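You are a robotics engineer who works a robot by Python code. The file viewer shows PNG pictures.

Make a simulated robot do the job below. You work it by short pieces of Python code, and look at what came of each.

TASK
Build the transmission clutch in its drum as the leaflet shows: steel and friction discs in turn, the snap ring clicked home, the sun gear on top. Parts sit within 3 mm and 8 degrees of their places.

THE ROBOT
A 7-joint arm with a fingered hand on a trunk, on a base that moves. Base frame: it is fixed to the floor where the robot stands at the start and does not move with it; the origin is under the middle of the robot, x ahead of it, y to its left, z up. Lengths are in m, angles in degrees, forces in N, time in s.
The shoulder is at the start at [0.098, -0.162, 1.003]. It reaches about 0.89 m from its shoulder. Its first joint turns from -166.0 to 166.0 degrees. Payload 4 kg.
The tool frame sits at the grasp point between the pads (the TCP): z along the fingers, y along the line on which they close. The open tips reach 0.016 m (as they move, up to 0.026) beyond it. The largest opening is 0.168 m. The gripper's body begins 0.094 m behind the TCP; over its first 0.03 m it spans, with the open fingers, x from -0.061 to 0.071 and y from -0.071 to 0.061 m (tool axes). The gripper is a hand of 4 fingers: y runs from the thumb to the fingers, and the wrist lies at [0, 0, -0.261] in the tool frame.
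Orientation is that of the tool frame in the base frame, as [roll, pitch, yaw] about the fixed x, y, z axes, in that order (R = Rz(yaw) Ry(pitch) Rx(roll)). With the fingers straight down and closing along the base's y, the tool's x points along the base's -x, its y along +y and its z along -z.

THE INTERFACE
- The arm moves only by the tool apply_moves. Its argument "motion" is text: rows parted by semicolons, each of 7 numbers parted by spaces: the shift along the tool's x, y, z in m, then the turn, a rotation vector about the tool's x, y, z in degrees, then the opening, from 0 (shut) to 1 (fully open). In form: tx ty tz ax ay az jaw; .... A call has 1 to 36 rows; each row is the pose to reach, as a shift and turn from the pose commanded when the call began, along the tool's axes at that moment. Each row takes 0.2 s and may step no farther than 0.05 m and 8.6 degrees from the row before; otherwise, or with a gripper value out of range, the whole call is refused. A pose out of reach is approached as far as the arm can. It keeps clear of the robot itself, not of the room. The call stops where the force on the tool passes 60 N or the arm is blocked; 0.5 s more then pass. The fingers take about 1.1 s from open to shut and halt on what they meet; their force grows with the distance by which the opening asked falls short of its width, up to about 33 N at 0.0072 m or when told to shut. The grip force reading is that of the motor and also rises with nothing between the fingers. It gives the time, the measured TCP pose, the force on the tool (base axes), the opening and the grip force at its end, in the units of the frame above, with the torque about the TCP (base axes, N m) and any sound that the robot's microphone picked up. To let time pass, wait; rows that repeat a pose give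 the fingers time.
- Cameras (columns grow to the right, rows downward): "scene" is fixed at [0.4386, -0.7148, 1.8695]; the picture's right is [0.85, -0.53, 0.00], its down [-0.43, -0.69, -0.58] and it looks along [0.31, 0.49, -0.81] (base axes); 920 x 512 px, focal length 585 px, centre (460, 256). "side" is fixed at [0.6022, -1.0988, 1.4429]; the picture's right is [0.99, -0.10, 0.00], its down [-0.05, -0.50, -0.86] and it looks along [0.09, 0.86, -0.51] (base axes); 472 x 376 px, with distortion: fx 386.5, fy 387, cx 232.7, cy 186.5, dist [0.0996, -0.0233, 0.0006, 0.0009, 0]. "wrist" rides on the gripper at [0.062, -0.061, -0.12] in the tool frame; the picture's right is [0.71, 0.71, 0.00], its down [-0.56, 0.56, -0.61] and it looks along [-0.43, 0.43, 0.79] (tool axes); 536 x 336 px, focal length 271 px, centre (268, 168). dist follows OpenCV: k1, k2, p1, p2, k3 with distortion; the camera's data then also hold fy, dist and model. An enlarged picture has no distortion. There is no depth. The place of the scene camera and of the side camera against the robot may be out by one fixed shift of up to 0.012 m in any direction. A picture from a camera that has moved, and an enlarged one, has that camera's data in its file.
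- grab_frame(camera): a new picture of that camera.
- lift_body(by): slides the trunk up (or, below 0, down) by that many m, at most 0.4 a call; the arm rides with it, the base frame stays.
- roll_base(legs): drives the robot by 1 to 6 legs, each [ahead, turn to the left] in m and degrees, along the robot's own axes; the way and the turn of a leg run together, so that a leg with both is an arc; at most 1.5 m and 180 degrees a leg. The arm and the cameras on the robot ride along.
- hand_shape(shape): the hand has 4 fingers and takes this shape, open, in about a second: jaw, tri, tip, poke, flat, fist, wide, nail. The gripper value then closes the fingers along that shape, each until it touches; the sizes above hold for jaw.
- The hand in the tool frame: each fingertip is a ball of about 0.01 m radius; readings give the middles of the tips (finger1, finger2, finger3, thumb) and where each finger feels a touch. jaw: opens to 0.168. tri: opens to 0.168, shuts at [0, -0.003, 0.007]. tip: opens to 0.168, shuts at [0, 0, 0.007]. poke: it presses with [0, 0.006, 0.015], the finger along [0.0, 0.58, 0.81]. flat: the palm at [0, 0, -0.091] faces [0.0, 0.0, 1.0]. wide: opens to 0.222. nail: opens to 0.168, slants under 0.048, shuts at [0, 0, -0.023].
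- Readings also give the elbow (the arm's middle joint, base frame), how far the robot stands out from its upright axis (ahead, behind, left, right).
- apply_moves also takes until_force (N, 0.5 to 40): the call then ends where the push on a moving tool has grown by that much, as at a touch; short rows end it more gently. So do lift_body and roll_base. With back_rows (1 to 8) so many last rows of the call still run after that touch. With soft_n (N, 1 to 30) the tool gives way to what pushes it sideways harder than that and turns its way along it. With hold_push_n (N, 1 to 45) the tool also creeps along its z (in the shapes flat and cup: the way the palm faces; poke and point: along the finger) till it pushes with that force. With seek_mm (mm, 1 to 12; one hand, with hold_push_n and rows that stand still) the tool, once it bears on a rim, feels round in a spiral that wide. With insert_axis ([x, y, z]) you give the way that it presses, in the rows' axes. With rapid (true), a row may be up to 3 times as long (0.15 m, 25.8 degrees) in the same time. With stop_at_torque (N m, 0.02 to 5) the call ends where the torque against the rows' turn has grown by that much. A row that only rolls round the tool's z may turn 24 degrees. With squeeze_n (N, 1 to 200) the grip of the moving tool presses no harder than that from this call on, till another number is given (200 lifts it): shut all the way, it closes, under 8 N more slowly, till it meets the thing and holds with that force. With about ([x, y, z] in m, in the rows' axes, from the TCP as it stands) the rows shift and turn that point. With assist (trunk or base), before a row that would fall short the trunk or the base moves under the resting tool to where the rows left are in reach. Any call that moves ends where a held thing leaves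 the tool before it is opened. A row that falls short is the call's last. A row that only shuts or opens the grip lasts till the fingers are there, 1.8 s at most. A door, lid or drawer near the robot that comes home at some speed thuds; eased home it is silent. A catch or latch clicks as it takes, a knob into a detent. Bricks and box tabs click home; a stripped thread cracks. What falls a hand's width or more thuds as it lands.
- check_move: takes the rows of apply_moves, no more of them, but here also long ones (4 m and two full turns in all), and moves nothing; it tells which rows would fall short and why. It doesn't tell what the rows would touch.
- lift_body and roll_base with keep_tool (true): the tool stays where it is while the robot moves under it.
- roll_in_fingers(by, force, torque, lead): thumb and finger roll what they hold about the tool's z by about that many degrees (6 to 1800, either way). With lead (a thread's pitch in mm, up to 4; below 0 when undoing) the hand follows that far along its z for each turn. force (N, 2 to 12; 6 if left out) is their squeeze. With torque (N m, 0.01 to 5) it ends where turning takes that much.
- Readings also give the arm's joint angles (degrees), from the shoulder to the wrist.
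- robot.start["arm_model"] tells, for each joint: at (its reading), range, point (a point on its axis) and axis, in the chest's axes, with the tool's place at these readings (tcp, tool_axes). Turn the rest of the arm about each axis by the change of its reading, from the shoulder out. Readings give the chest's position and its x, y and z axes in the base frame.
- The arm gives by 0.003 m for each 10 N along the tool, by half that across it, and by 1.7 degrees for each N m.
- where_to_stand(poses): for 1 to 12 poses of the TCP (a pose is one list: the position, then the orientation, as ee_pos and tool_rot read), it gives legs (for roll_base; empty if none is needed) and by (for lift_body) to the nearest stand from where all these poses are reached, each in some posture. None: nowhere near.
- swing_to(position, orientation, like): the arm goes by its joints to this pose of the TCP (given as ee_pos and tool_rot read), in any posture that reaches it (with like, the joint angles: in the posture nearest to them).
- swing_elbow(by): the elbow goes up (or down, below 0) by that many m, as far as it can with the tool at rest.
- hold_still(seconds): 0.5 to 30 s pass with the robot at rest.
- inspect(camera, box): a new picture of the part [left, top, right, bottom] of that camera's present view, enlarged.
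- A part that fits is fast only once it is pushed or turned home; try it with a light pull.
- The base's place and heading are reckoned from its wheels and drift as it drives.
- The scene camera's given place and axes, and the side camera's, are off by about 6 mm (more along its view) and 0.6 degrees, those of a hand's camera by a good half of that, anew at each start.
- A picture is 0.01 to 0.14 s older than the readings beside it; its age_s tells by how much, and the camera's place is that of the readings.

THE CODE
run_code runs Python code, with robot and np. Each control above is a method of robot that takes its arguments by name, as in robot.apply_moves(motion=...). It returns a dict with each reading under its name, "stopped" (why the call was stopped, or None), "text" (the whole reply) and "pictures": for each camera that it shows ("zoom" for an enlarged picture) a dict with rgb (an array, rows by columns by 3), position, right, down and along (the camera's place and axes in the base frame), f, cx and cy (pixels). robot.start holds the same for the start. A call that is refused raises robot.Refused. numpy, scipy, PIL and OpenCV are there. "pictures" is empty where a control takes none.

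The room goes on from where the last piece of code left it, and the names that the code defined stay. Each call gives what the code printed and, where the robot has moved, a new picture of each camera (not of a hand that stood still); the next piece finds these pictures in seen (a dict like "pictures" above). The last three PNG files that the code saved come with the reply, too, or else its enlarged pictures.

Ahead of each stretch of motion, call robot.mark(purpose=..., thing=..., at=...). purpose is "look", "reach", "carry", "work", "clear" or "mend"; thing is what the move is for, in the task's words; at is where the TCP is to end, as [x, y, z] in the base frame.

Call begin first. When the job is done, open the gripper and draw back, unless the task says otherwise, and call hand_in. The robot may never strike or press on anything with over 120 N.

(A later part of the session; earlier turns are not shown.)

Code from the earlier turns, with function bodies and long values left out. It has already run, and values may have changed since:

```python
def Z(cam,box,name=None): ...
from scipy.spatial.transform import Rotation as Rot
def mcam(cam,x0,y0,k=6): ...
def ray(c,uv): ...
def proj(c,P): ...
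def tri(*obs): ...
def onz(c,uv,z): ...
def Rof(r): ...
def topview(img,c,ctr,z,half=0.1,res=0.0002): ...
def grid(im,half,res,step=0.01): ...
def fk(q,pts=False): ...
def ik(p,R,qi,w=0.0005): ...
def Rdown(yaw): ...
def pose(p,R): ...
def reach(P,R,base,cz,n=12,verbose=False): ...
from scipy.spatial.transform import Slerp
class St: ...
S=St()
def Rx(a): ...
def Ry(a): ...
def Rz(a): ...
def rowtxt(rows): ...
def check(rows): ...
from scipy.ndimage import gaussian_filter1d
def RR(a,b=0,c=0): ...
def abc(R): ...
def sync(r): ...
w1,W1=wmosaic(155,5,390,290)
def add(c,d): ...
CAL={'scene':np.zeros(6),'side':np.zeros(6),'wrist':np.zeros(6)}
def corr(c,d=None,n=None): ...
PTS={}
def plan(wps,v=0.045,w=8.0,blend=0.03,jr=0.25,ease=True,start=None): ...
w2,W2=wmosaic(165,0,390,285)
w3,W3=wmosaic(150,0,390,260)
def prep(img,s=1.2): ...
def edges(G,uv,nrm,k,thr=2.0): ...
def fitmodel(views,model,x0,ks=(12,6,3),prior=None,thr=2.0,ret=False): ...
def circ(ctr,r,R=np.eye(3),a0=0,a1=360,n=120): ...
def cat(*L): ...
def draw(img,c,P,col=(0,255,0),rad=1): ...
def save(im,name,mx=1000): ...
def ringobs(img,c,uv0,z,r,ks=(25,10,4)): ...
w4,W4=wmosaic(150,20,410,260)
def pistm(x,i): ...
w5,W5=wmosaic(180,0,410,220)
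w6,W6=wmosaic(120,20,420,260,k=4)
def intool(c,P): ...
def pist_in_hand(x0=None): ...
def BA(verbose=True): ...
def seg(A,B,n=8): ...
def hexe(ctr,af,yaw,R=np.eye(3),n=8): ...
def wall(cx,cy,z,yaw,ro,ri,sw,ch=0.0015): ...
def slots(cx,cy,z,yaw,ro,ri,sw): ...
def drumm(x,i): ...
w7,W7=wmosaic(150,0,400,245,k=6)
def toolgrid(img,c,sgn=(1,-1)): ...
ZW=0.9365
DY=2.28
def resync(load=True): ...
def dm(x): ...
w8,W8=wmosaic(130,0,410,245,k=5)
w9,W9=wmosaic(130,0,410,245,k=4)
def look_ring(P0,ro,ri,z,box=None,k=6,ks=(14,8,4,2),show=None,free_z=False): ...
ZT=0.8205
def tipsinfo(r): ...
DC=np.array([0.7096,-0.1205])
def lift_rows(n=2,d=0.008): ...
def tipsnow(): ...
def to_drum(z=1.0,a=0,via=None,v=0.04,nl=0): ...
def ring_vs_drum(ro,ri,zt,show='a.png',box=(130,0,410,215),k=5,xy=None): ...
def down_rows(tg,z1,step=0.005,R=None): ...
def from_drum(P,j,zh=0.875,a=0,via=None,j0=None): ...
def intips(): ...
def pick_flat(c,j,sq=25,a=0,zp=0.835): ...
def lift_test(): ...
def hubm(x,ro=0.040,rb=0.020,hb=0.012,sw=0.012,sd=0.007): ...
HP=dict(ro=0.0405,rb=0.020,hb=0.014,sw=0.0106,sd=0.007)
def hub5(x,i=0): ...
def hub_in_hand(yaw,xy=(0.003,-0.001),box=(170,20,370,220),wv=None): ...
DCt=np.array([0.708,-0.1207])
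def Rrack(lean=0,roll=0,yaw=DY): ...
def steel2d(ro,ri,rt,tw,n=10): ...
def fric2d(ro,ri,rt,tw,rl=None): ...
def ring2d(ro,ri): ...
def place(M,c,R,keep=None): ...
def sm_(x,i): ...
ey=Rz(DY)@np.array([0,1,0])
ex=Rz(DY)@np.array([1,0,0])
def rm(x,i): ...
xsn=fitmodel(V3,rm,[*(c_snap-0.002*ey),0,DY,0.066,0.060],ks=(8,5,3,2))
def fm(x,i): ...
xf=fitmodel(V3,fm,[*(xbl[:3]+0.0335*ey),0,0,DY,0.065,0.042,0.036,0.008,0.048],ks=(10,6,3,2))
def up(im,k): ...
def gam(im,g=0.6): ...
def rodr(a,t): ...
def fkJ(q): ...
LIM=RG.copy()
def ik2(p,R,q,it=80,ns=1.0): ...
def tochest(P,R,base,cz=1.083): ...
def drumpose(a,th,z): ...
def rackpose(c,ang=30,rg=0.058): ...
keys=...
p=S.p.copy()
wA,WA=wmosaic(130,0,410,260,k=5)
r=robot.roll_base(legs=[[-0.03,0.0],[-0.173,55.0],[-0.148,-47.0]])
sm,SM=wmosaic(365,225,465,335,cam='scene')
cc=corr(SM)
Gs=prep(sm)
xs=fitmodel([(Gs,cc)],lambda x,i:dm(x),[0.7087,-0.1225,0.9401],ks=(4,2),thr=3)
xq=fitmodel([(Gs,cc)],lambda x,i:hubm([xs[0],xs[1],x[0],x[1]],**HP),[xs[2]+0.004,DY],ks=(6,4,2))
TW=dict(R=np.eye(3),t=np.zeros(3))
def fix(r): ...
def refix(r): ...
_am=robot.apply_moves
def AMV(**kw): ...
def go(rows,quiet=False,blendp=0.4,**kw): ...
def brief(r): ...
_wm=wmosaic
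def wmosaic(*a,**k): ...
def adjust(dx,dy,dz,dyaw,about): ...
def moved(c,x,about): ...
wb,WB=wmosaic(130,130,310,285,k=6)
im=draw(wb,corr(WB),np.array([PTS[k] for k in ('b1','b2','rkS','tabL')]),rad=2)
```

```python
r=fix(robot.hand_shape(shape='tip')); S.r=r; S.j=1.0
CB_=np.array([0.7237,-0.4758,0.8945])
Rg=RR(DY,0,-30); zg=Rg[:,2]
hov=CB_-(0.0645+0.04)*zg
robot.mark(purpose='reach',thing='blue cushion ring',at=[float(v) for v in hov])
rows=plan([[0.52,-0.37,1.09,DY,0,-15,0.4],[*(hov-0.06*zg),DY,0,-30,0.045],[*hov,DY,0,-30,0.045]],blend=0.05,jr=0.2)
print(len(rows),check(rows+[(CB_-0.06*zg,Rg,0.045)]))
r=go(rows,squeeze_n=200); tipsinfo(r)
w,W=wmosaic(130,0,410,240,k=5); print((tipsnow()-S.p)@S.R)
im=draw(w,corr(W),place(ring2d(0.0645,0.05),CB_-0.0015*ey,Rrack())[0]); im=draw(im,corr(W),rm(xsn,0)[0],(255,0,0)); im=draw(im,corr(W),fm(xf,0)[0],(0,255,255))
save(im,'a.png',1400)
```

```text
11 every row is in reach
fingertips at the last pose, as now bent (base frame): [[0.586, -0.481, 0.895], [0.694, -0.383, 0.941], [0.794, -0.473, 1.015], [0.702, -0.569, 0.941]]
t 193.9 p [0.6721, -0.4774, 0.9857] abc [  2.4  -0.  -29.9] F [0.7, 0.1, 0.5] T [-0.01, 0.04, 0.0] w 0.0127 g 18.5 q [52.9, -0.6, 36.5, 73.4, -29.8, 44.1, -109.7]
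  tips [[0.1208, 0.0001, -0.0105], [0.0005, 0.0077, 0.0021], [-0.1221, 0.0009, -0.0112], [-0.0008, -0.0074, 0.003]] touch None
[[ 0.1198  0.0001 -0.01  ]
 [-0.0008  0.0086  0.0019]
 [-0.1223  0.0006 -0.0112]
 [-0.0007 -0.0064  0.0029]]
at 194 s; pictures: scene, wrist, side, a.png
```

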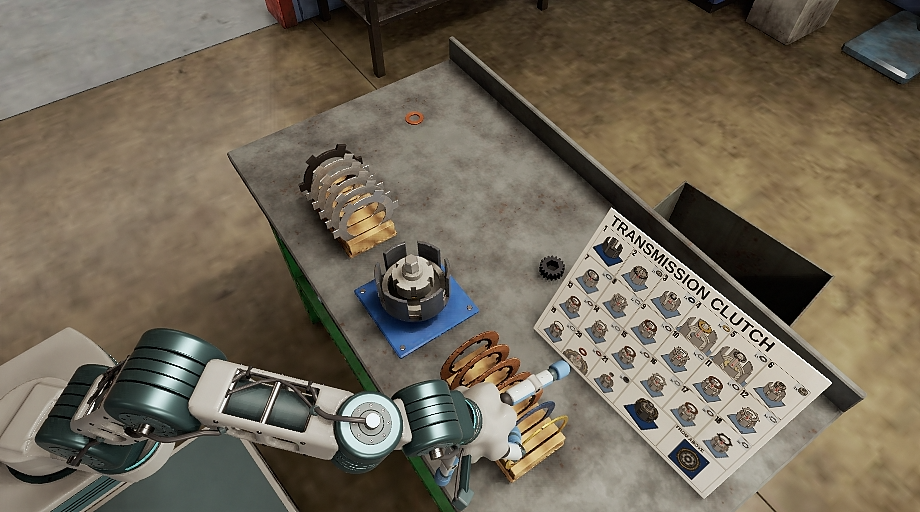

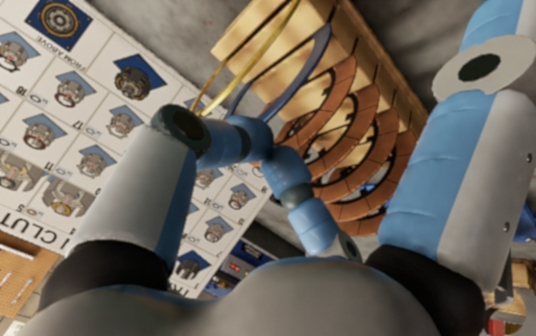

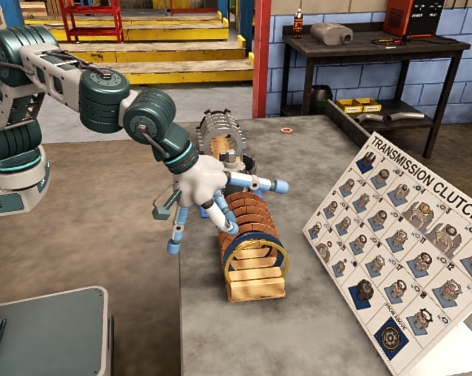

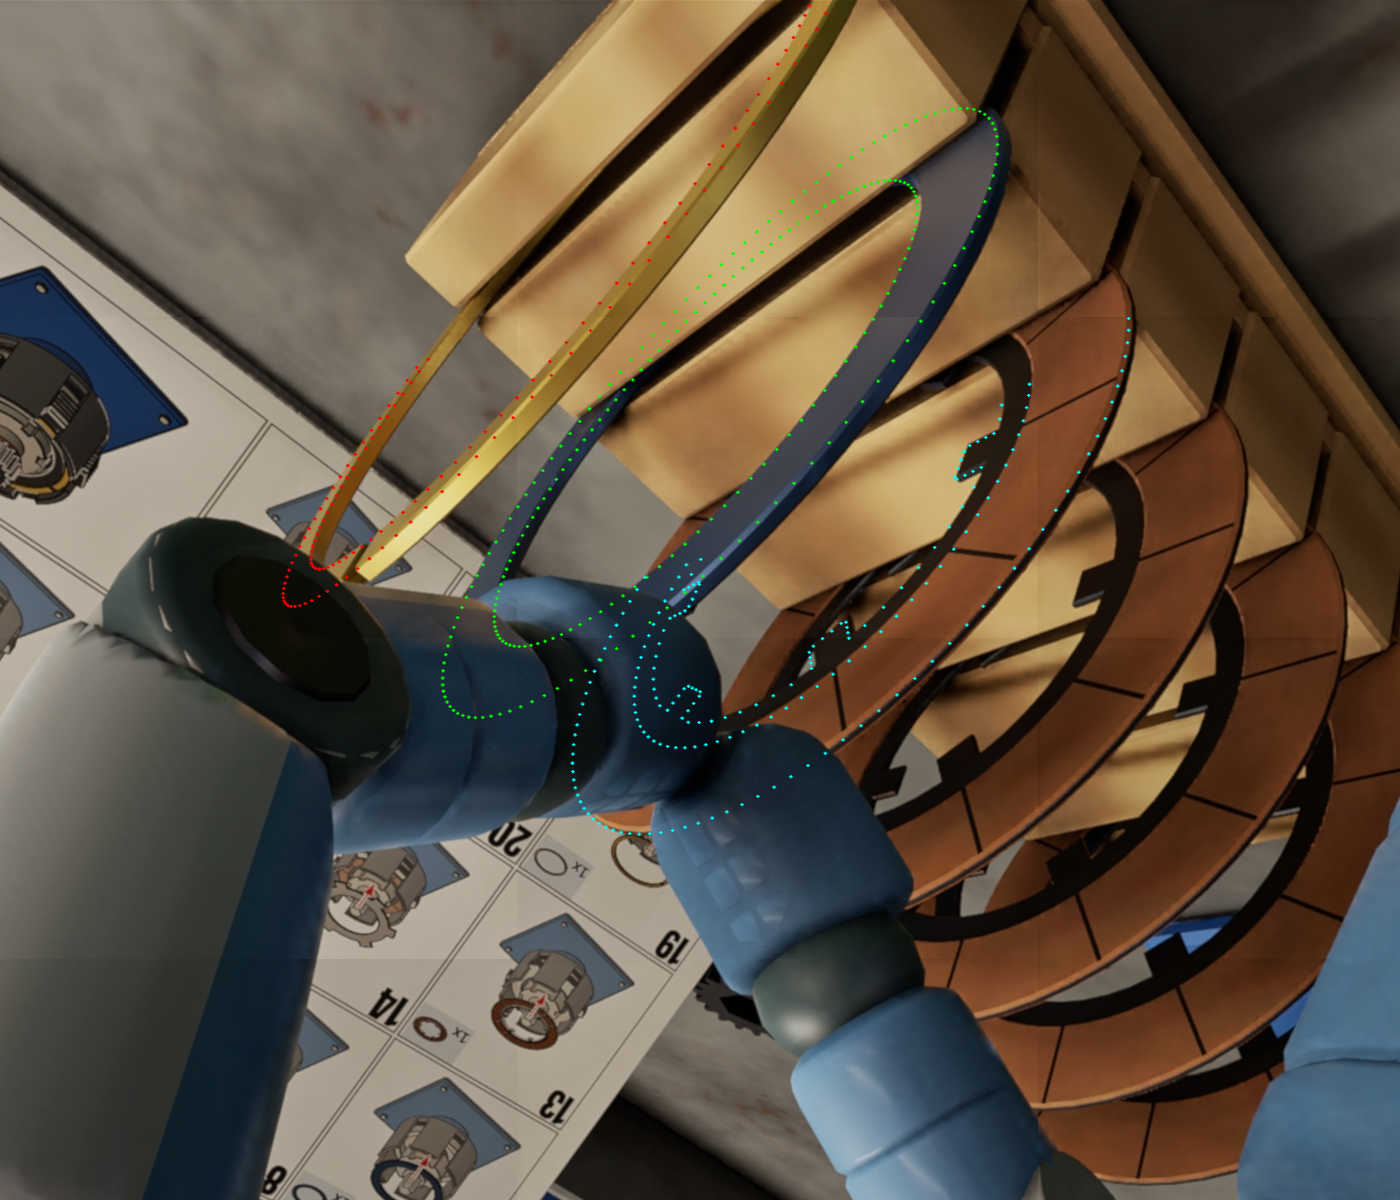

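```python
p1=CB_-(0.0645+0.032)*zg; p2=CB_-(0.0645+0.022)*zg
robot.mark(purpose='reach',thing='blue cushion ring',at=[float(v) for v in CB_-0.0645*zg])
r=go([(hov+0.004*zg,Rg,0.11),(p1,Rg,0.11)],squeeze_n=1); tipsinfo(r)
r=go([((p1+p2)/2,Rg,0.05),(p2,Rg,0.05)],squeeze_n=1); tipsinfo(r)
w,W=wmosaic(190,60,350,220,k=5); print((tipsnow()-S.p)@S.R)
im=draw(w,corr(W),place(ring2d(0.0645,0.05),CB_-0.0015*ey,Rrack())[0]); save(im,'a.png',800)
```

```text
t 194.8 p [0.6776, -0.4765, 0.9779] abc [  2.4  -0.1 -29.9] F [0.2, 0.1, -0.3] T [0.01, -0.02, -0.01] w 0.0181 g 0.0 q [52.6, -0.6, 37.7, 73.0, -29.1, 43.4, -110.1]
  tips [[0.124, -0.0007, -0.0121], [-0.0001, 0.0191, 0.007], [-0.1242, -0.0002, -0.0122], [0.0005, -0.0191, 0.0079]] touch None
t 195.7 p [0.68, -0.4792, 0.9695] abc [  2.4  -0.1 -29.9] F [0.7, 0.0, -0.1] T [-0.01, 0.0, 0.01] w 0.0181 g 1.1 q [52.4, -0.6, 39.1, 72.4, -28.6, 42.7, -110.5]
  tips [[0.1219, 0.0002, -0.0114], [-0.0004, 0.0178, 0.0056], [-0.1212, -0.0006, -0.0102], [-0.0004, -0.0177, 0.0056]] touch None
[[ 0.1195  0.0006 -0.0095]
 [-0.0008  0.0171  0.0056]
 [-0.1212  0.0002 -0.0104]
 [ 0.0001 -0.0179  0.0063]]
at 198 s; pictures: scene, wrist, side, a.png
```

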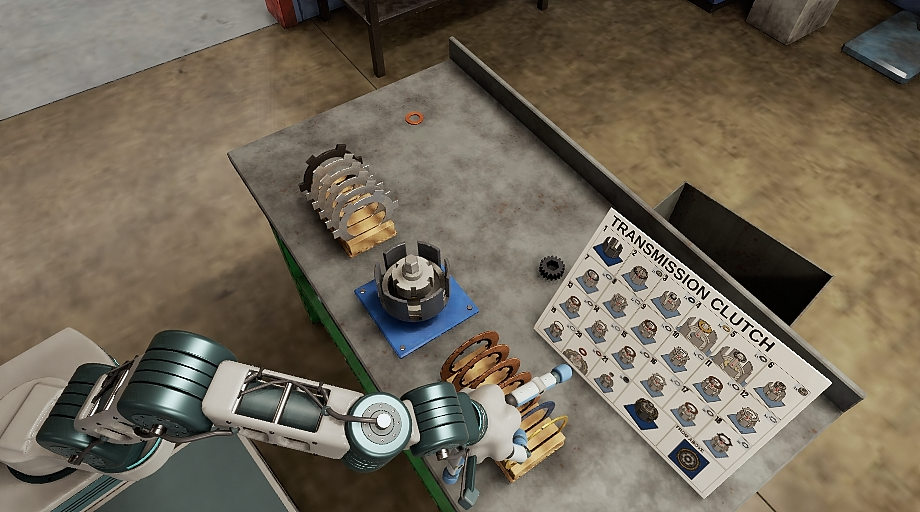

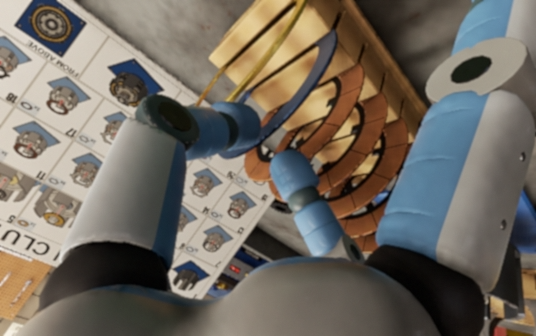

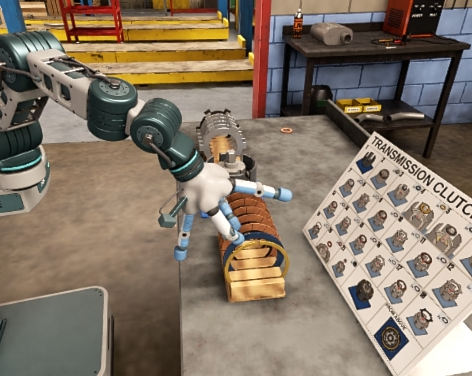

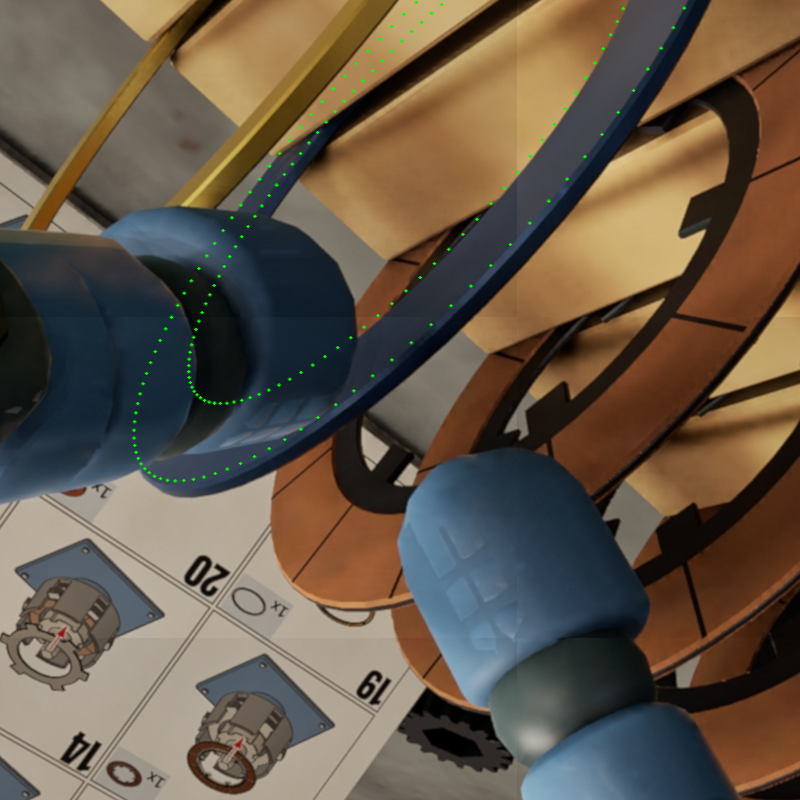

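```python
Ws=[W1,W2,W3,W4,W5,W6,W7,W8,W9,WA,WB,W]
HEp=np.mean([c['tR'].T@(c['pos']-c['tp']) for c in Ws],0); HER=Rot.from_matrix([c['tR'].T@c['R'] for c in Ws]).mean().as_matrix()
print(HEp,np.std([c['tR'].T@(c['pos']-c['tp']) for c in Ws],0))
def toolcam(c):
    o=dict(c); o['pos']=HEp.copy(); o['R']=HER.copy(); return corr(o)
def cyl(r,t,side):  # outer edge on the far face
    return circ([0,0,-t*side],r,n=120)
def fit_in_tool(w,W,M,c0,R0,ks=(14,8,4,2),sig=(0.003,0.003,0.003,0.03,0.03,0.03),thr=2.0):
    tc=toolcam(W)
    def m(x,i): return place(M,x[:3],Rot.from_rotvec(x[3:]).as_matrix()@R0)
    x0=np.r_[c0,0,0,0]
    x=fitmodel([(prep(w),tc)],m,x0,ks=ks,thr=thr,prior=lambda x:(x-x0)/np.array(sig))
    return x[:3],Rot.from_rotvec(x[3:]).as_matrix()@R0,draw(w,tc,m(x,0)[0])
w,W=wmosaic(190,0,410,220,k=5)
pm=np.array(S.r['ee_pos']);Rm=Rof(S.r)
# friction disc 5 has crisp marks: use it as the reference, then the blue ring's own edges
Mf=fric2d(0.065,0.0416,0.035,0.008,0.047); kk=Mf[0][:,1]>-0.022; Mf=(Mf[0][kk],Mf[1][kk])
cf,Rf,im=fit_in_tool(w,W,Mf,Rm.T@(xf[:3]-pm),Rm.T@Rrack(xf[3],xf[4],xf[5])); print('fric in tool',cf,'expected',Rm.T@(xf[:3]-pm))
Mb=cat(circ([0,0,0.0015],0.050,a0=20,a1=200),circ([0,0,-0.002],0.0645,a0=70,a1=200))
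cb,Rb,im2=fit_in_tool(w,W,Mb,Rm.T@(CB_-pm),Rm.T@Rrack(),sig=(0.0005,0.003,0.0005,0.005,0.005,0.005)); print('blue in tool',cb,'expected',Rm.T@(CB_-pm))
save(draw(im,toolcam(W),place(Mb,cb,Rb)[0],(255,0,0)),'a.png',1100)
```

```text
[ 0.0615 -0.0615 -0.121 ] [0.001  0.0009 0.0008]
fit [ 0.0009  0.0316  0.0856 -0.0027 -0.0208  0.0007] n 147 inl 133 med 0.37
fric in tool [0.0009 0.0316 0.0856] expected [-0.0005  0.0327  0.0871]
fit [-0.0023  0.0045  0.0916 -0.0329  0.      0.0016] n 195 inl 176 med 0.47
blue in tool [-0.0023  0.0045  0.0916] expected [-0.0006  0.0017  0.0869]
at 204 s; pictures: a.png
```

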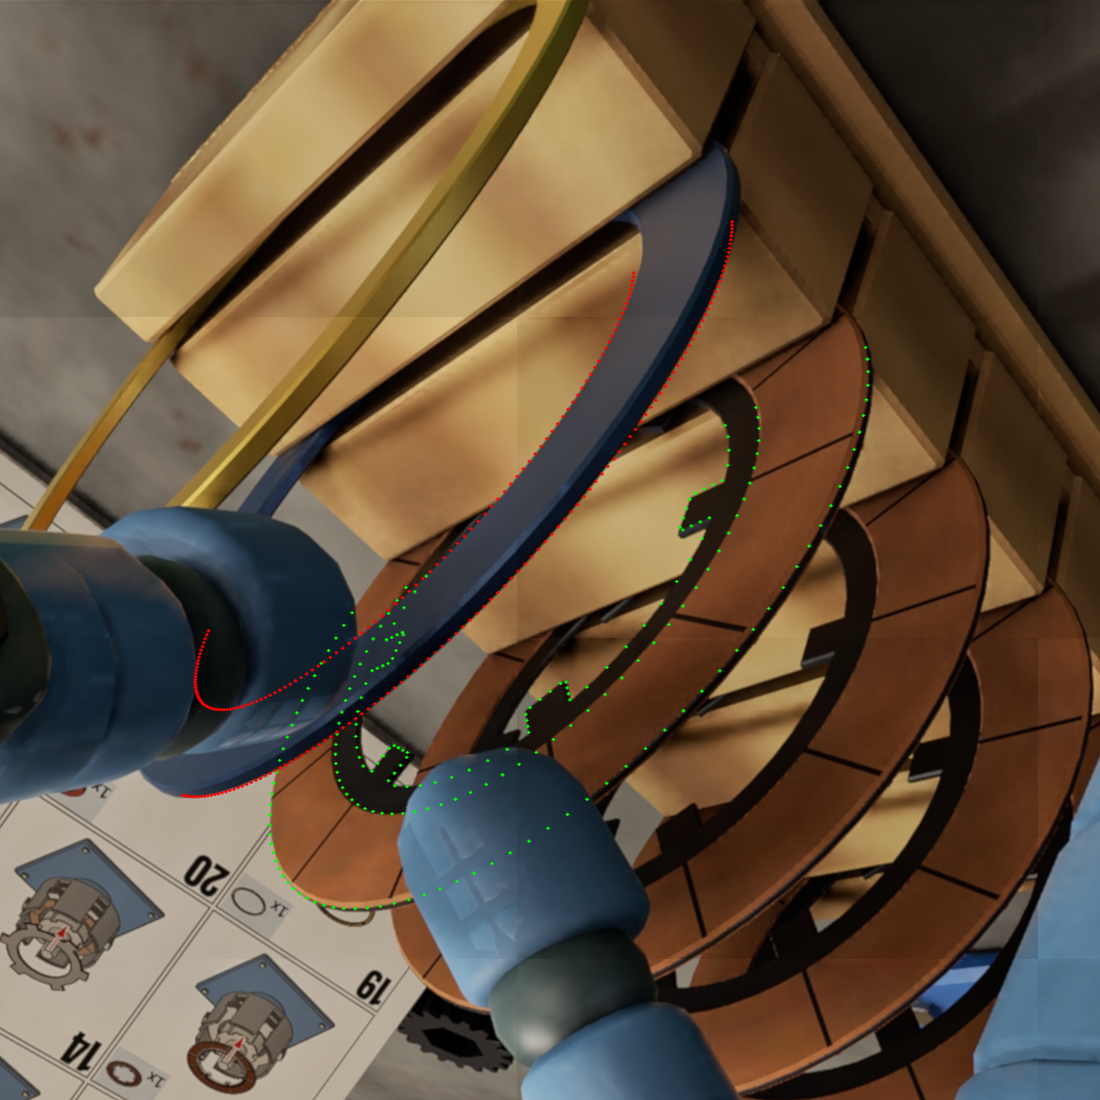

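```python
gp=CB_-0.0640*zg
rows=[(S.p+(gp-S.p)*t,Rg,0.05) for t in (0.25,0.5,0.7,0.85,1.0)]
r=go(rows,squeeze_n=3,until_force=4); tipsinfo(r)
w,W=wmosaic(190,60,350,220,k=5); save(w,'a.png',800)
```

```text
t 207.8 p [0.692, -0.477, 0.9513] abc [  2.4  -0.1 -29.9] F [0.5, -0.5, 0.5] T [0.03, -0.02, 0.0] w 0.0124 g 2.7 q [51.5, -0.8, 42.0, 71.3, -27.2, 40.8, -111.2]
  tips [[0.1157, -0.0005, -0.0049], [0.0004, 0.011, 0.005], [-0.1149, -0.0001, -0.0054], [0.0008, -0.0131, 0.0056]] touch None
at 208 s; pictures: scene, wrist, side, a.png
```

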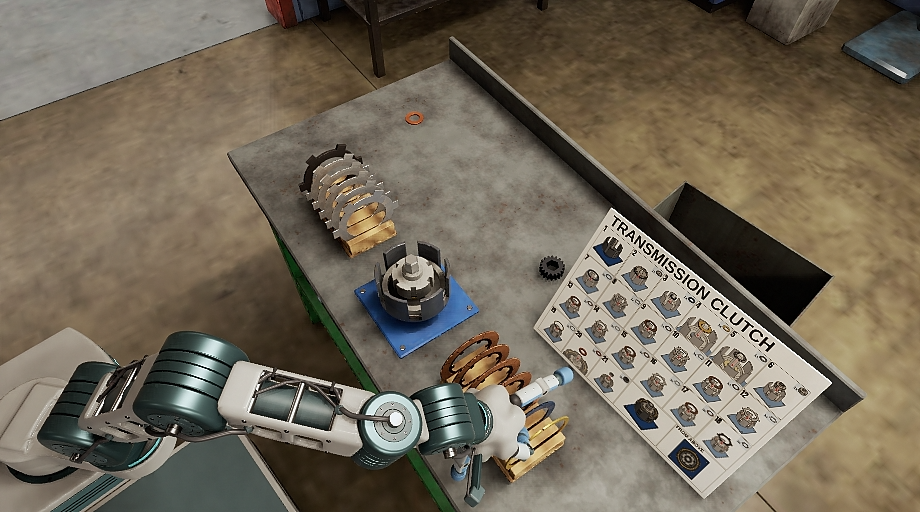

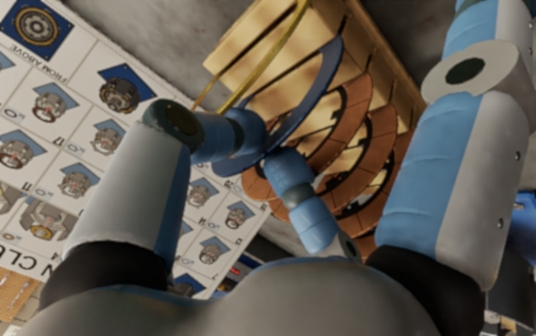

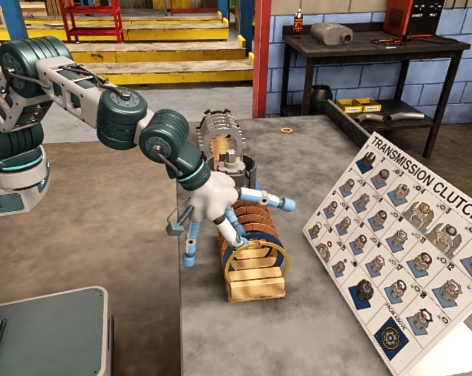

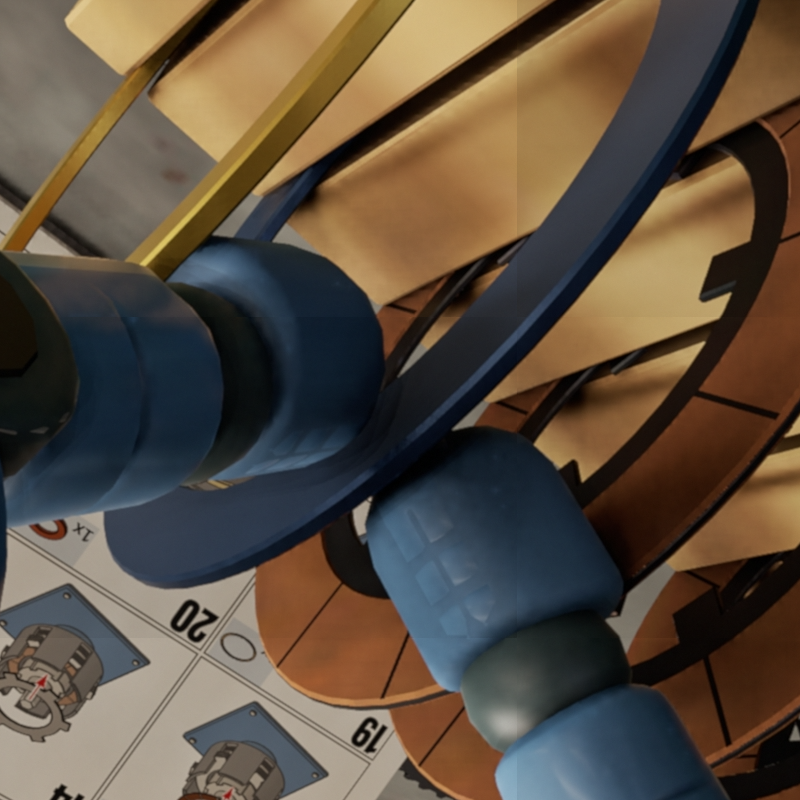

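```python
p=S.p+0.003*zg
r=go([(p,Rg,0.05),(p,Rg,0.0),(p,Rg,0.0),(p,Rg,0.0)],squeeze_n=200); tipsinfo(r)
w,W=wmosaic(190,60,350,220,k=5); save(w,'a.png',800)
```

```text
t 209.5 p [0.6941, -0.4764, 0.9467] abc [  2.3   0.1 -29.8] F [0.5, 0.2, 0.0] T [0.01, 0.0, 0.0] w 0.0072 g 33.0 q [51.4, -0.8, 42.5, 71.0, -27.1, 40.7, -111.3]
  extra {'mean force': [-0.05, -0.04, 0.03]}
  tips [[0.1044, 0.0005, 0.0017], [0.0001, 0.0076, 0.004], [-0.1036, 0.0004, 0.0018], [0.0001, -0.008, 0.0034]] touch [None, [0.0007, 0.0012, 0.0038], None, [0.0001, -0.0017, 0.0044]]
at 210 s; pictures: scene, wrist, side, a.png
```

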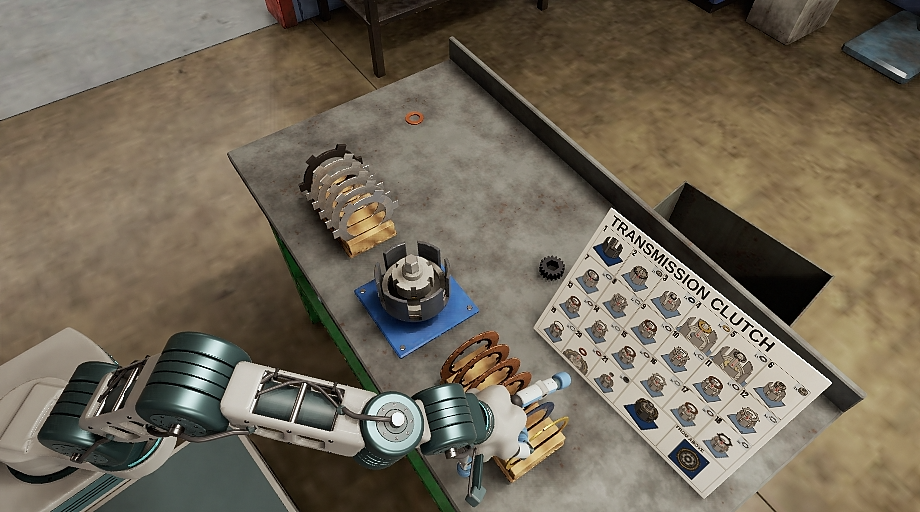

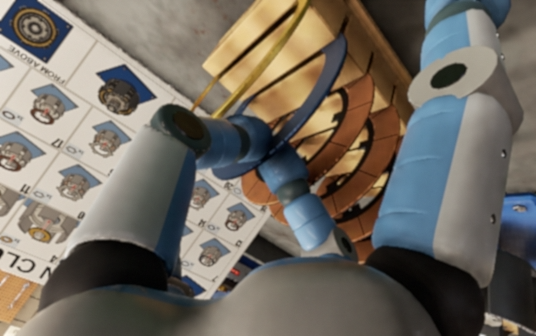

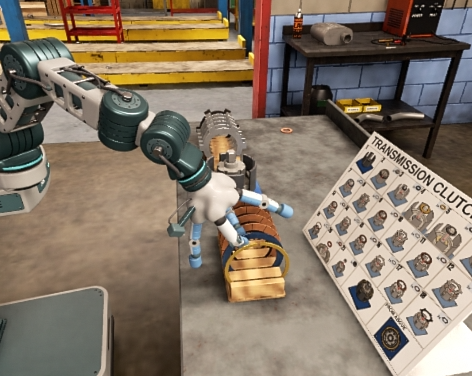

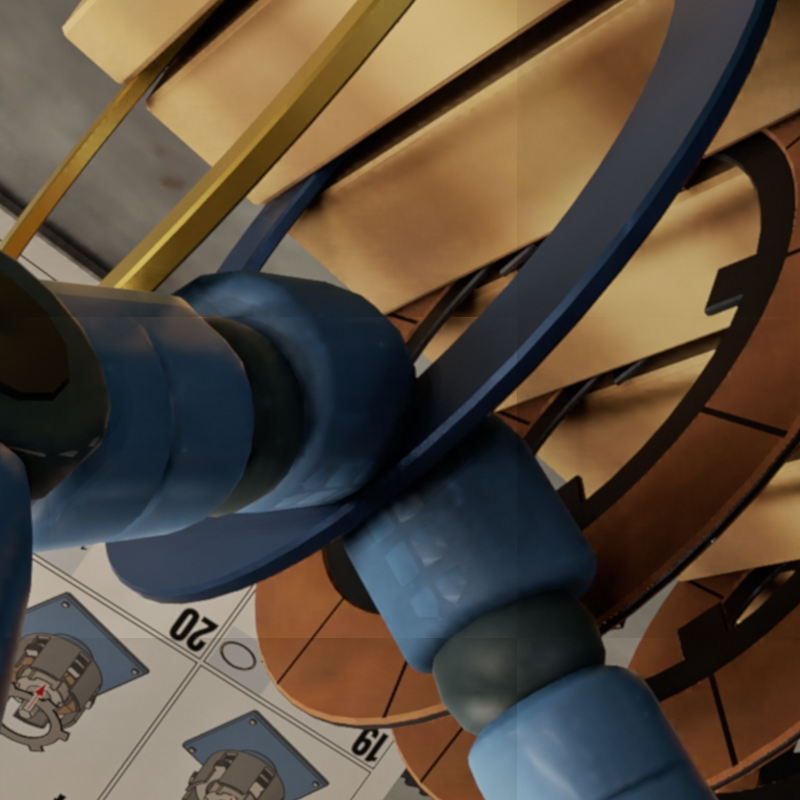

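```python
robot.mark(purpose='carry',thing='blue cushion ring',at=[float(S.p[0]),float(S.p[1]),1.0])
p=S.p.copy()
r=go([(p+[0,0,d],Rg,0.0) for d in (0.005,0.014,0.026,0.04,0.052)]); tipsinfo(r)
w,W=wmosaic(150,0,400,220,k=5)
Rd0=Rg.T@Rrack()   # disc axes in the tool as picked
Mb=cat(circ([0,0,0.0015],0.050),circ([0,0,-0.0015],0.0645,a0=70,a1=200),circ([0,0,0.0],0.0645,a0=230,a1=380))
cb,Rb,im=fit_in_tool(w,W,Mb,np.array([0,0,0.0595]),Rd0,sig=(0.01,0.003,0.002,0.03,0.03,0.03)); print('blue in tool',cb,np.degrees(Rot.from_matrix(Rb@Rd0.T).as_rotvec()))
save(im,'a.png',1000)
```

```text
t 211.1 p [0.692, -0.4759, 1.0] abc [  2.3   0.  -29.7] F [0.0, 0.1, -1.4] T [0.01, 0.05, 0.0] w 0.0072 g 32.7 q [51.6, -0.4, 40.3, 64.0, -31.8, 48.8, -105.2]
  tips [[0.0969, 0.0008, 0.0048], [0.0001, 0.0076, 0.004], [-0.0973, 0.0003, 0.0045], [0.0001, -0.008, 0.0034]] touch [None, [-0.001, 0.001, 0.0043], None, [0.0, -0.0017, 0.0031]]
fit [ 0.0029 -0.0012  0.055  -0.0289 -0.0002 -0.0107] n 210 inl 160 med 0.67
blue in tool [ 0.0029 -0.0012  0.055 ] [-1.653  -0.0091 -0.6113]
at 211 s; pictures: scene, wrist, side, a.png
```

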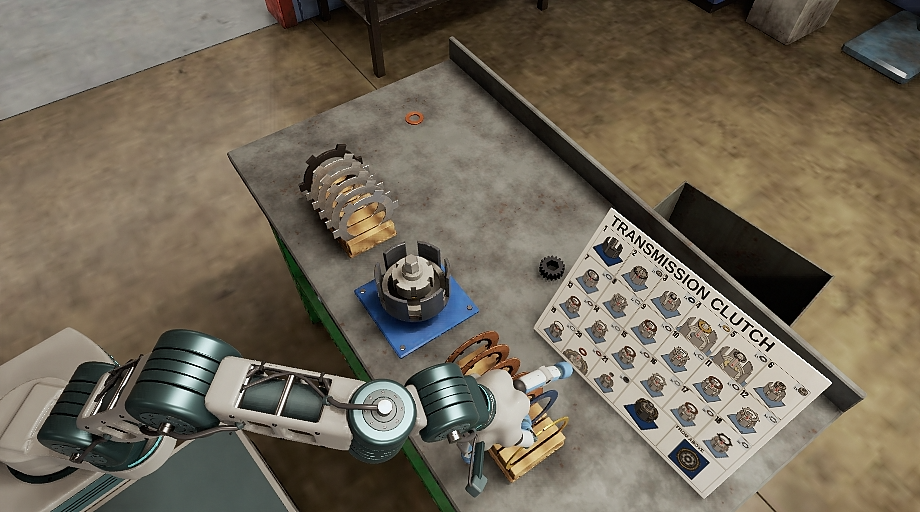

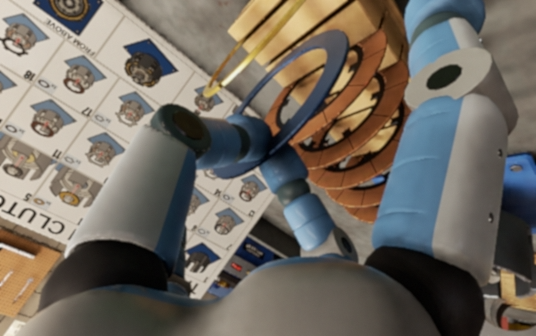

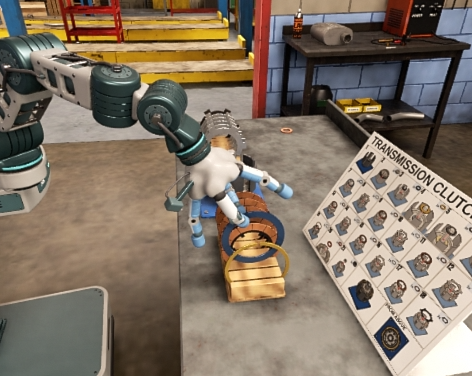

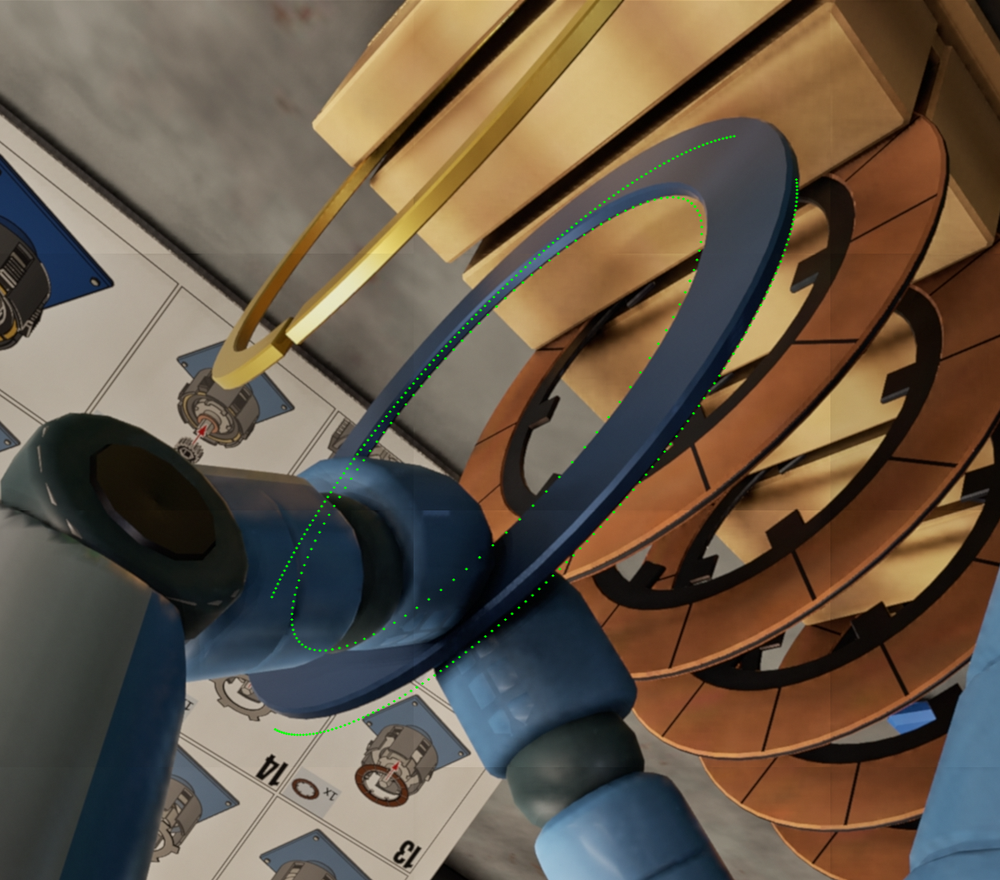

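```python
import inspect as _i
print(S.p,abc(S.R),S.j)
print(S.r['text'])
```

```text
[ 0.693  -0.4764  0.9998] [  2.286  -0.    -29.91 ] 0.0
clock: 211.1
ee_pos: [0.692, -0.4759, 1.0]
tool_rot: [-180.0, 29.7, -177.7]
wrist_force: [0.0, 0.1, -1.4]
ft_torque: [0.01, 0.05, 0.0]
gripper_width: 0.0072
grip_force: 32.7
shape: tip
fingertips: [[0.0969, 0.0008, 0.0048], [0.0001, 0.0076, 0.004], [-0.0973, 0.0003, 0.0045], [0.0001, -0.008, 0.0034]]
touch: [-, [-0.001, 0.001, 0.0043], -, [0.0, -0.0017, 0.0031]]
joint angles: [51.6, -0.4, 40.3, 64.0, -31.8, 48.8, -105.2]
elbow: [0.3316, -0.3266, 1.2608]
joints allow a turn about the tool's z of: [270.0, -70.0]
trunk travel left (down, up): [-0.567, 0.023]
robot x, y, heading: [0.0023, -0.096, 9.4]
stands out: [0.72, 0.261, 0.267, 0.558]
chest position: [0.004, -0.0928, 1.0833]
chest axes: [[0.9871, 0.1604, -0.0001], [-0.1604, 0.9871, 0.0002], [0.0002, -0.0002, 1.0]]
at 211 s; pictures: none, as the robot has not moved
```

```python
print(LIM, CAL, TW)
for cam in ['scene','side','wrist']:
    r=robot.grab_frame(camera=cam); save(r['pictures'][cam]['rgb'],cam+'.png')
```

```text
[[-115.  115.]
 [-135.  135.]
 [ -84.  118.]
 [  20.  147.]
 [ -84.   84.]
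 [-115.  115.]
 [-172.  172.]] {'scene': array([ 0.0103,  0.005 , -0.0012,  0.0025, -0.0024,  0.0001]), 'side': array([ 0.0139,  0.0021, -0.0086,  0.0024, -0.001 , -0.    ]), 'wrist': array([-0.    ,  0.001 , -0.003 , -0.0052, -0.0004, -0.0039])} {'R': array([[1., 0., 0.],
       [0., 1., 0.],
       [0., 0., 1.]]), 't': array([0., 0., 0.])}
at 211 s; pictures: scene.png, side.png, wrist.png
```

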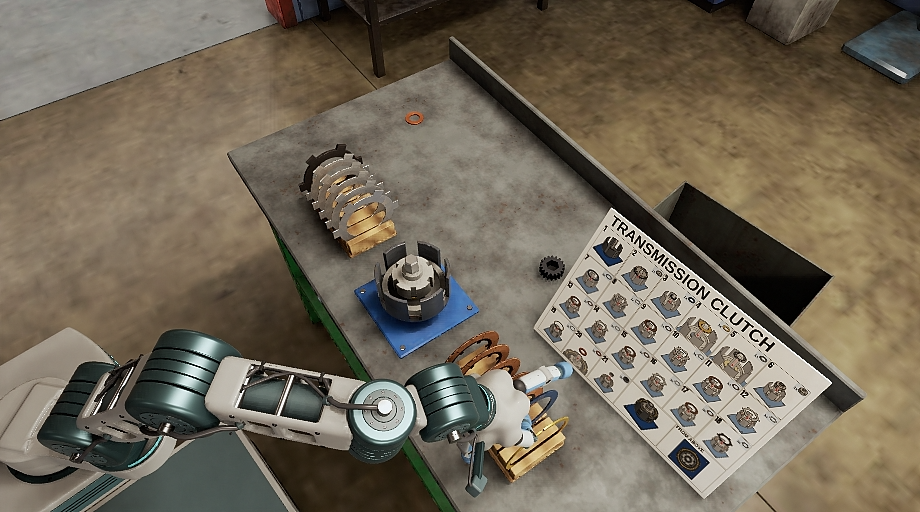

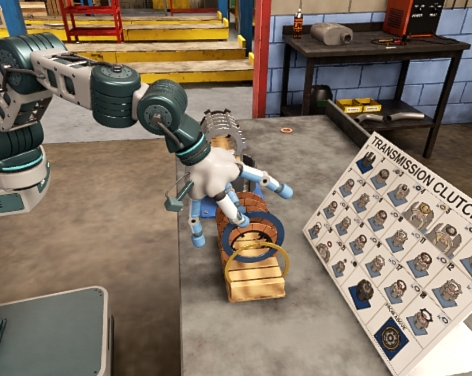

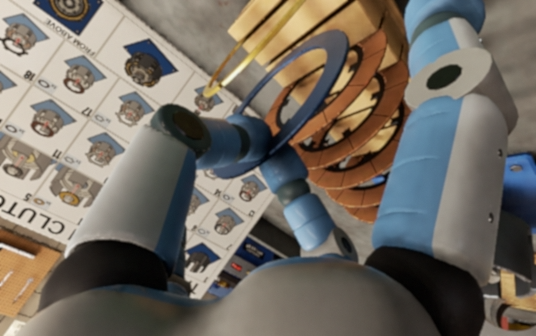

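```python
from scipy.spatial import cKDTree
def plan2(wps,v=0.045,w=8.0,blend=0.04,jr=0.25,start=None):
    """wps: list of (p,R,j); orientation interpolated in the log chart of the first pose"""
    st=(S.p,S.R,S.j) if start is None else start
    R0=st[1]
    W=np.array([np.r_[p,Rot.from_matrix(R@R0.T).as_rotvec(degrees=True),j] for p,R,j in [st]+list(wps)])
    Ro=lambda x:Rot.from_rotvec(x[3:6],degrees=True).as_matrix()@R0
    def cost(A,B):
        ang=np.degrees(np.linalg.norm(Rot.from_matrix(Ro(A).T@Ro(B)).as_rotvec()))
        return max(np.linalg.norm(A[:3]-B[:3])/v,ang/w,abs(A[6]-B[6])/jr)
    L=np.r_[0,np.cumsum([max(cost(W[i],W[i+1]),1e-6) for i in range(len(W)-1)])]
    N=max(int(L[-1]*20),20); t=np.linspace(0,L[-1],N)
    X=np.stack([np.interp(t,L,W[:,k]) for k in range(7)],1)
    if blend>0 and len(W)>2:
        sg=blend/v*(N/L[-1])*0.5; pad=min(int(4*sg)+2,N-1)
        Xp=np.r_[2*X[0]-X[pad:0:-1],X,2*X[-1]-X[-2:-pad-2:-1]]
        X=gaussian_filter1d(Xp,sg,axis=0,mode='nearest')[pad:-pad]; X[0]=W[0]; X[-1]=W[-1]
    c=np.r_[0,np.cumsum([cost(X[i],X[i+1]) for i in range(N-1)])]; tot=c[-1]
    if tot>1.2:
        n=int(np.ceil(tot+1.0)); s_=np.ones(n); s_[0]=s_[-1]=0.5
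        if n>=8:
            n=int(np.ceil(tot+1.8)); s_=np.ones(n); s_[0]=s_[-1]=0.35; s_[1]=s_[-2]=0.75
    else:
        n=max(1,int(np.ceil(tot-1e-6))); s_=np.ones(n)
    s=np.cumsum(s_)/s_.sum()*tot
    Y=np.stack([np.interp(s,c,X[:,k]) for k in range(7)],1); Y[-1]=W[-1]
    return [(y[:3],Ro(y),float(np.clip(y[6],0,1))) for y in Y]
def Rmix(Ra,Rb,s): return Slerp([0,1],Rot.from_matrix([Ra,Rb]))(s).as_matrix()
def annulus(r0,r1,n=72,m=4): return np.vstack([circ([0,0,0],r,n=n)[0] for r in np.linspace(r0,r1,m)])
def boxpts(lo,hi,d=0.006):
    g=[np.arange(a,b+1e-9,d) for a,b in zip(lo,hi)]; return np.stack(np.meshgrid(*g),-1).reshape(-1,3)
STEEL=[np.array([0.7014,0.0666,0.9039])+ey*0.032*k if len(ey)==3 else None for k in range(6)]
FRIC=[np.array([0.7225,-0.4449,0.8942])+ey*0.032*(4-k) for k in range(5)]   # index 0 = nearest the drum
SNAP=np.array([0.7248,-0.5098,0.896])
present={'s%d'%k:True for k in range(6)}; present.update({'f%d'%k:True for k in range(5)}); present['snap']=True
def obstacles(skip=(),drum=True):
    L={}
    for k in range(6):
        if present['s%d'%k] and 's%d'%k not in skip:
            A=annulus(0.047,0.066); T=np.vstack([boxpts([0.066,-0.011,0],[0.078,0.0111,0],0.0055)@Rz(60*i).T for i in range(6)])
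            L['s%d'%k]=np.vstack([A,T])@Rrack().T+STEEL[k]
    for k in range(5):
        if present['f%d'%k] and 'f%d'%k not in skip: L['f%d'%k]=annulus(0.04,0.065)@Rrack().T+FRIC[k]
    if present['snap'] and 'snap' not in skip: L['snap']=annulus(0.059,0.066,m=2)@Rrack().T+SNAP
    L['frack']=boxpts([0.655,-0.535,0.853],[0.79,-0.30,0.866])
    L['srack']=boxpts([0.63,0.05,0.863],[0.775,0.25,0.876])
    if drum:
        L['drum']=np.vstack([annulus(0.067,0.073,m=2)+[*DCt,z] for z in np.linspace(0.85,ZW,12)]+[annulus(0.0,0.014,12,2)+[*DCt,z] for z in (0.95,0.96,0.9735)]+[annulus(0,0.04,36,5)+[*DCt,0.93]])
    return {k:cKDTree(v) for k,v in L.items()}
def chain(*P,n=6): return np.vstack([np.linspace(P[i],P[i+1],n) for i in range(len(P)-1)])
def handpts(j=0,squeezed=True):
    L=[]
    for s in (-1,1):
        tip=[s*0.097,0,0.005] if squeezed else [s*0.124,0,-0.013]
        kn=[s*0.088,0,-0.052] if squeezed else [s*0.095,0,-0.06]
        L.append(('spread',chain([s*0.045,0,-0.10],kn,tip),0.014))
        L.append(('pinch',chain([0,s*0.045,-0.10],[0,s*(0.048+0.055*j),-0.045],[0,s*(0.009+0.084*j),0.005]),0.012))
    L.append(('palm',np.array([[0,0,-0.14],[0,0,-0.2],[0,0,-0.26]]),0.062))
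    L.append(('cam',np.array([[0.062,-0.061,-0.12],[0.075,-0.075,-0.15]]),0.03))
    return L
def clearance(rows,held=None,skip=(),drum=True,squeezed=True,start=None,verbose=True):
    O=obstacles(skip,drum); out=[]; prev=(S.p,S.R,S.j) if start is None else start
    for i,(p,R,j) in enumerate(rows):
        best={}
        for s in (0.5,1.0):
            pp=prev[0]+(p-prev[0])*s; RRr=Rmix(prev[1],R,s)
            parts=handpts(j,squeezed)+([('held',held,0.001)] if held is not None else [])
            for nm,P,rad in parts:
                W=P@RRr.T+pp
                for k,T in O.items():
                    d=T.query(W)[0].min()-rad
                    if d<best.get(nm,(9,''))[0]: best[nm]=(d,k)
                d=W[:,2].min()-rad-ZT
                if d<best.get(nm,(9,''))[0]: best[nm]=(d,'table')
        prev=(p,R,j); out.append(best)
        if verbose: print(i,np.round(p,3),' '.join('%s:%.0f(%s)'%(k,v[0]*1000,v[1]) for k,v in best.items() if v[0]<0.04))
    return out
print(ex,ey,ZT)
RT=np.array([[1,0,0],[0,0,1],[0,-1,0]],float).T  # disc frame -> tool: disc normal along -y
def heldpts(ro,ri,cz): return annulus(ri,ro)[:,[0,2,1]]+[0,0,cz]
TH=10
Rd=RR(90+DY,-(90-TH))
pd=np.array([*DCt,1.0])-0.058*Rd[:,2]
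print(pd)
rows=plan2([(S.p+[-0.012,0,0.055],Rmix(S.R,RR(DY,0,-60),0.5),0),([0.655,-0.40,1.075],Rmix(S.R,Rd,0.42),0),([0.645,-0.20,1.05],Rmix(S.R,Rd,0.9),0),(pd,Rd,0)])
clearance(rows,heldpts(0.0645,0.05,0.058))
print(check(rows))
```

```text
[0.9992 0.0398 0.    ] [-0.0398  0.9992  0.    ] 0.8205
[ 0.6509 -0.123   1.0101]
0 [ 0.691 -0.476  1.009] pinch:37(snap) held:25(frack)
1 [ 0.686 -0.476  1.03 ] held:29(f4)
2 [ 0.679 -0.471  1.054] held:26(f4)
3 [ 0.674 -0.456  1.06 ] held:19(f4)
4 [ 0.669 -0.441  1.064] held:14(f4)
5 [ 0.664 -0.426  1.068] held:12(f4)
6 [ 0.659 -0.411  1.072] held:15(f4)
7 [ 0.655 -0.391  1.073] held:22(f4)
8 [ 0.653 -0.361  1.07 ] held:28(f3)
9 [ 0.651 -0.33   1.066] held:34(f2)
10 [ 0.65  -0.299  1.062] held:39(f2)
11 [ 0.648 -0.267  1.058] 
12 [ 0.647 -0.236  1.055] 
13 [ 0.646 -0.203  1.048] 
14 [ 0.648 -0.164  1.031] 
15 [ 0.65  -0.136  1.017] held:36(drum)
16 [ 0.651 -0.123  1.01 ] pinch:36(drum) held:37(drum)
every row is in reach
fingertips at the last pose, as now bent (base frame): [[0.66, -0.22, 1.009], [0.655, -0.123, 1.002], [0.653, -0.026, 1.009], [0.657, -0.123, 1.017]]
at 211 s; pictures: scene, wrist, side
```

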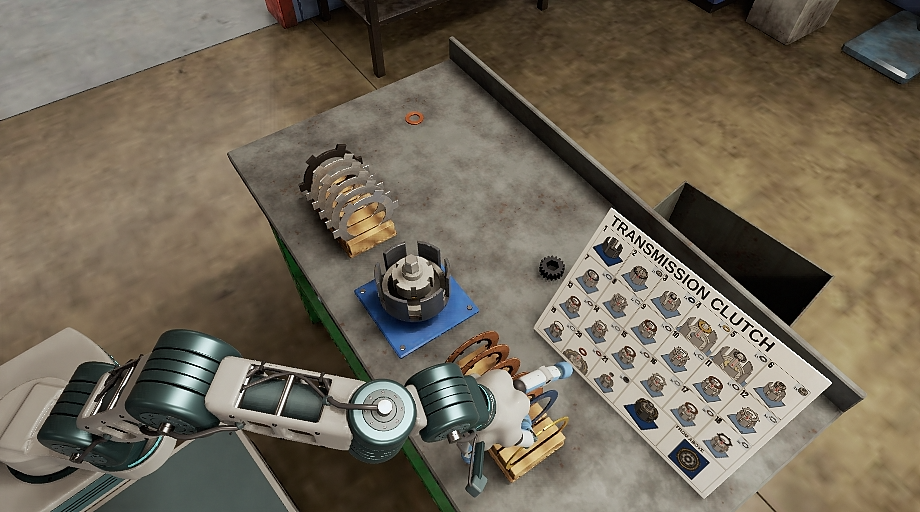

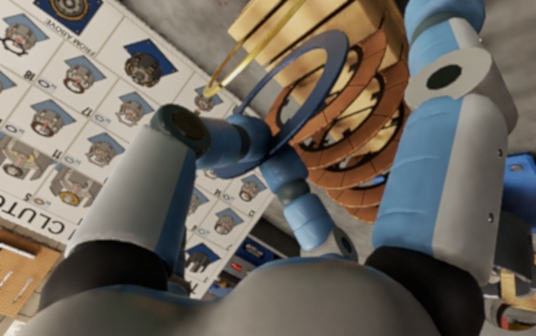

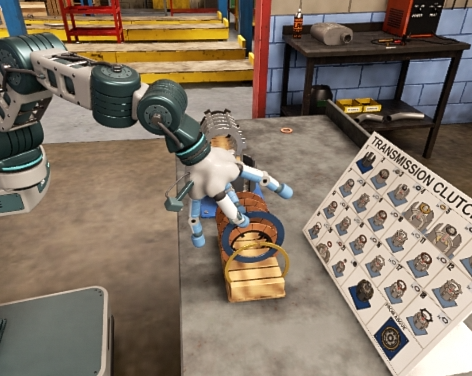

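```python
rows=plan2([(S.p+[-0.012,0,0.065],Rmix(S.R,RR(DY,0,-60),0.5),0),([0.655,-0.40,1.088],Rmix(S.R,Rd,0.45),0),([0.645,-0.20,1.06],Rmix(S.R,Rd,0.9),0),(pd,Rd,0)])
o=clearance(rows,heldpts(0.0645,0.05,0.058),verbose=False); print(min(v[0] for b in o for v in b.values()),len(rows))
robot.mark(purpose='carry',thing='blue cushion ring',at=[0.651,-0.123,0.92])
r=go(rows); tipsinfo(r)
ws,cs=wmosaic(345,185,485,335,cam='scene'); save(ws,'a.png')
wd,cd=wmosaic(150,110,280,220,cam='side'); save(wd,'b.png')
```

```text
0.022111469466636908 17
t 215.2 p [0.6525, -0.1214, 1.0097] abc [ 92.8 -80.2   0.6] F [0.1, 0.0, -2.5] T [-0.03, 0.07, -0.03] w 0.0071 g 33.4 q [64.3, -89.9, 28.9, 139.5, 58.2, -51.3, -122.5]
  tips [[0.0969, 0.0008, 0.0048], [-0.0005, 0.0058, 0.0034], [-0.0973, 0.0003, 0.0045], [0.0001, -0.008, 0.0034]] touch [None, [0.0, 0.0, 0.0041], None, [0.0008, -0.0019, 0.0031]]
at 215 s; pictures: scene, wrist, side, a.png, b.png
```

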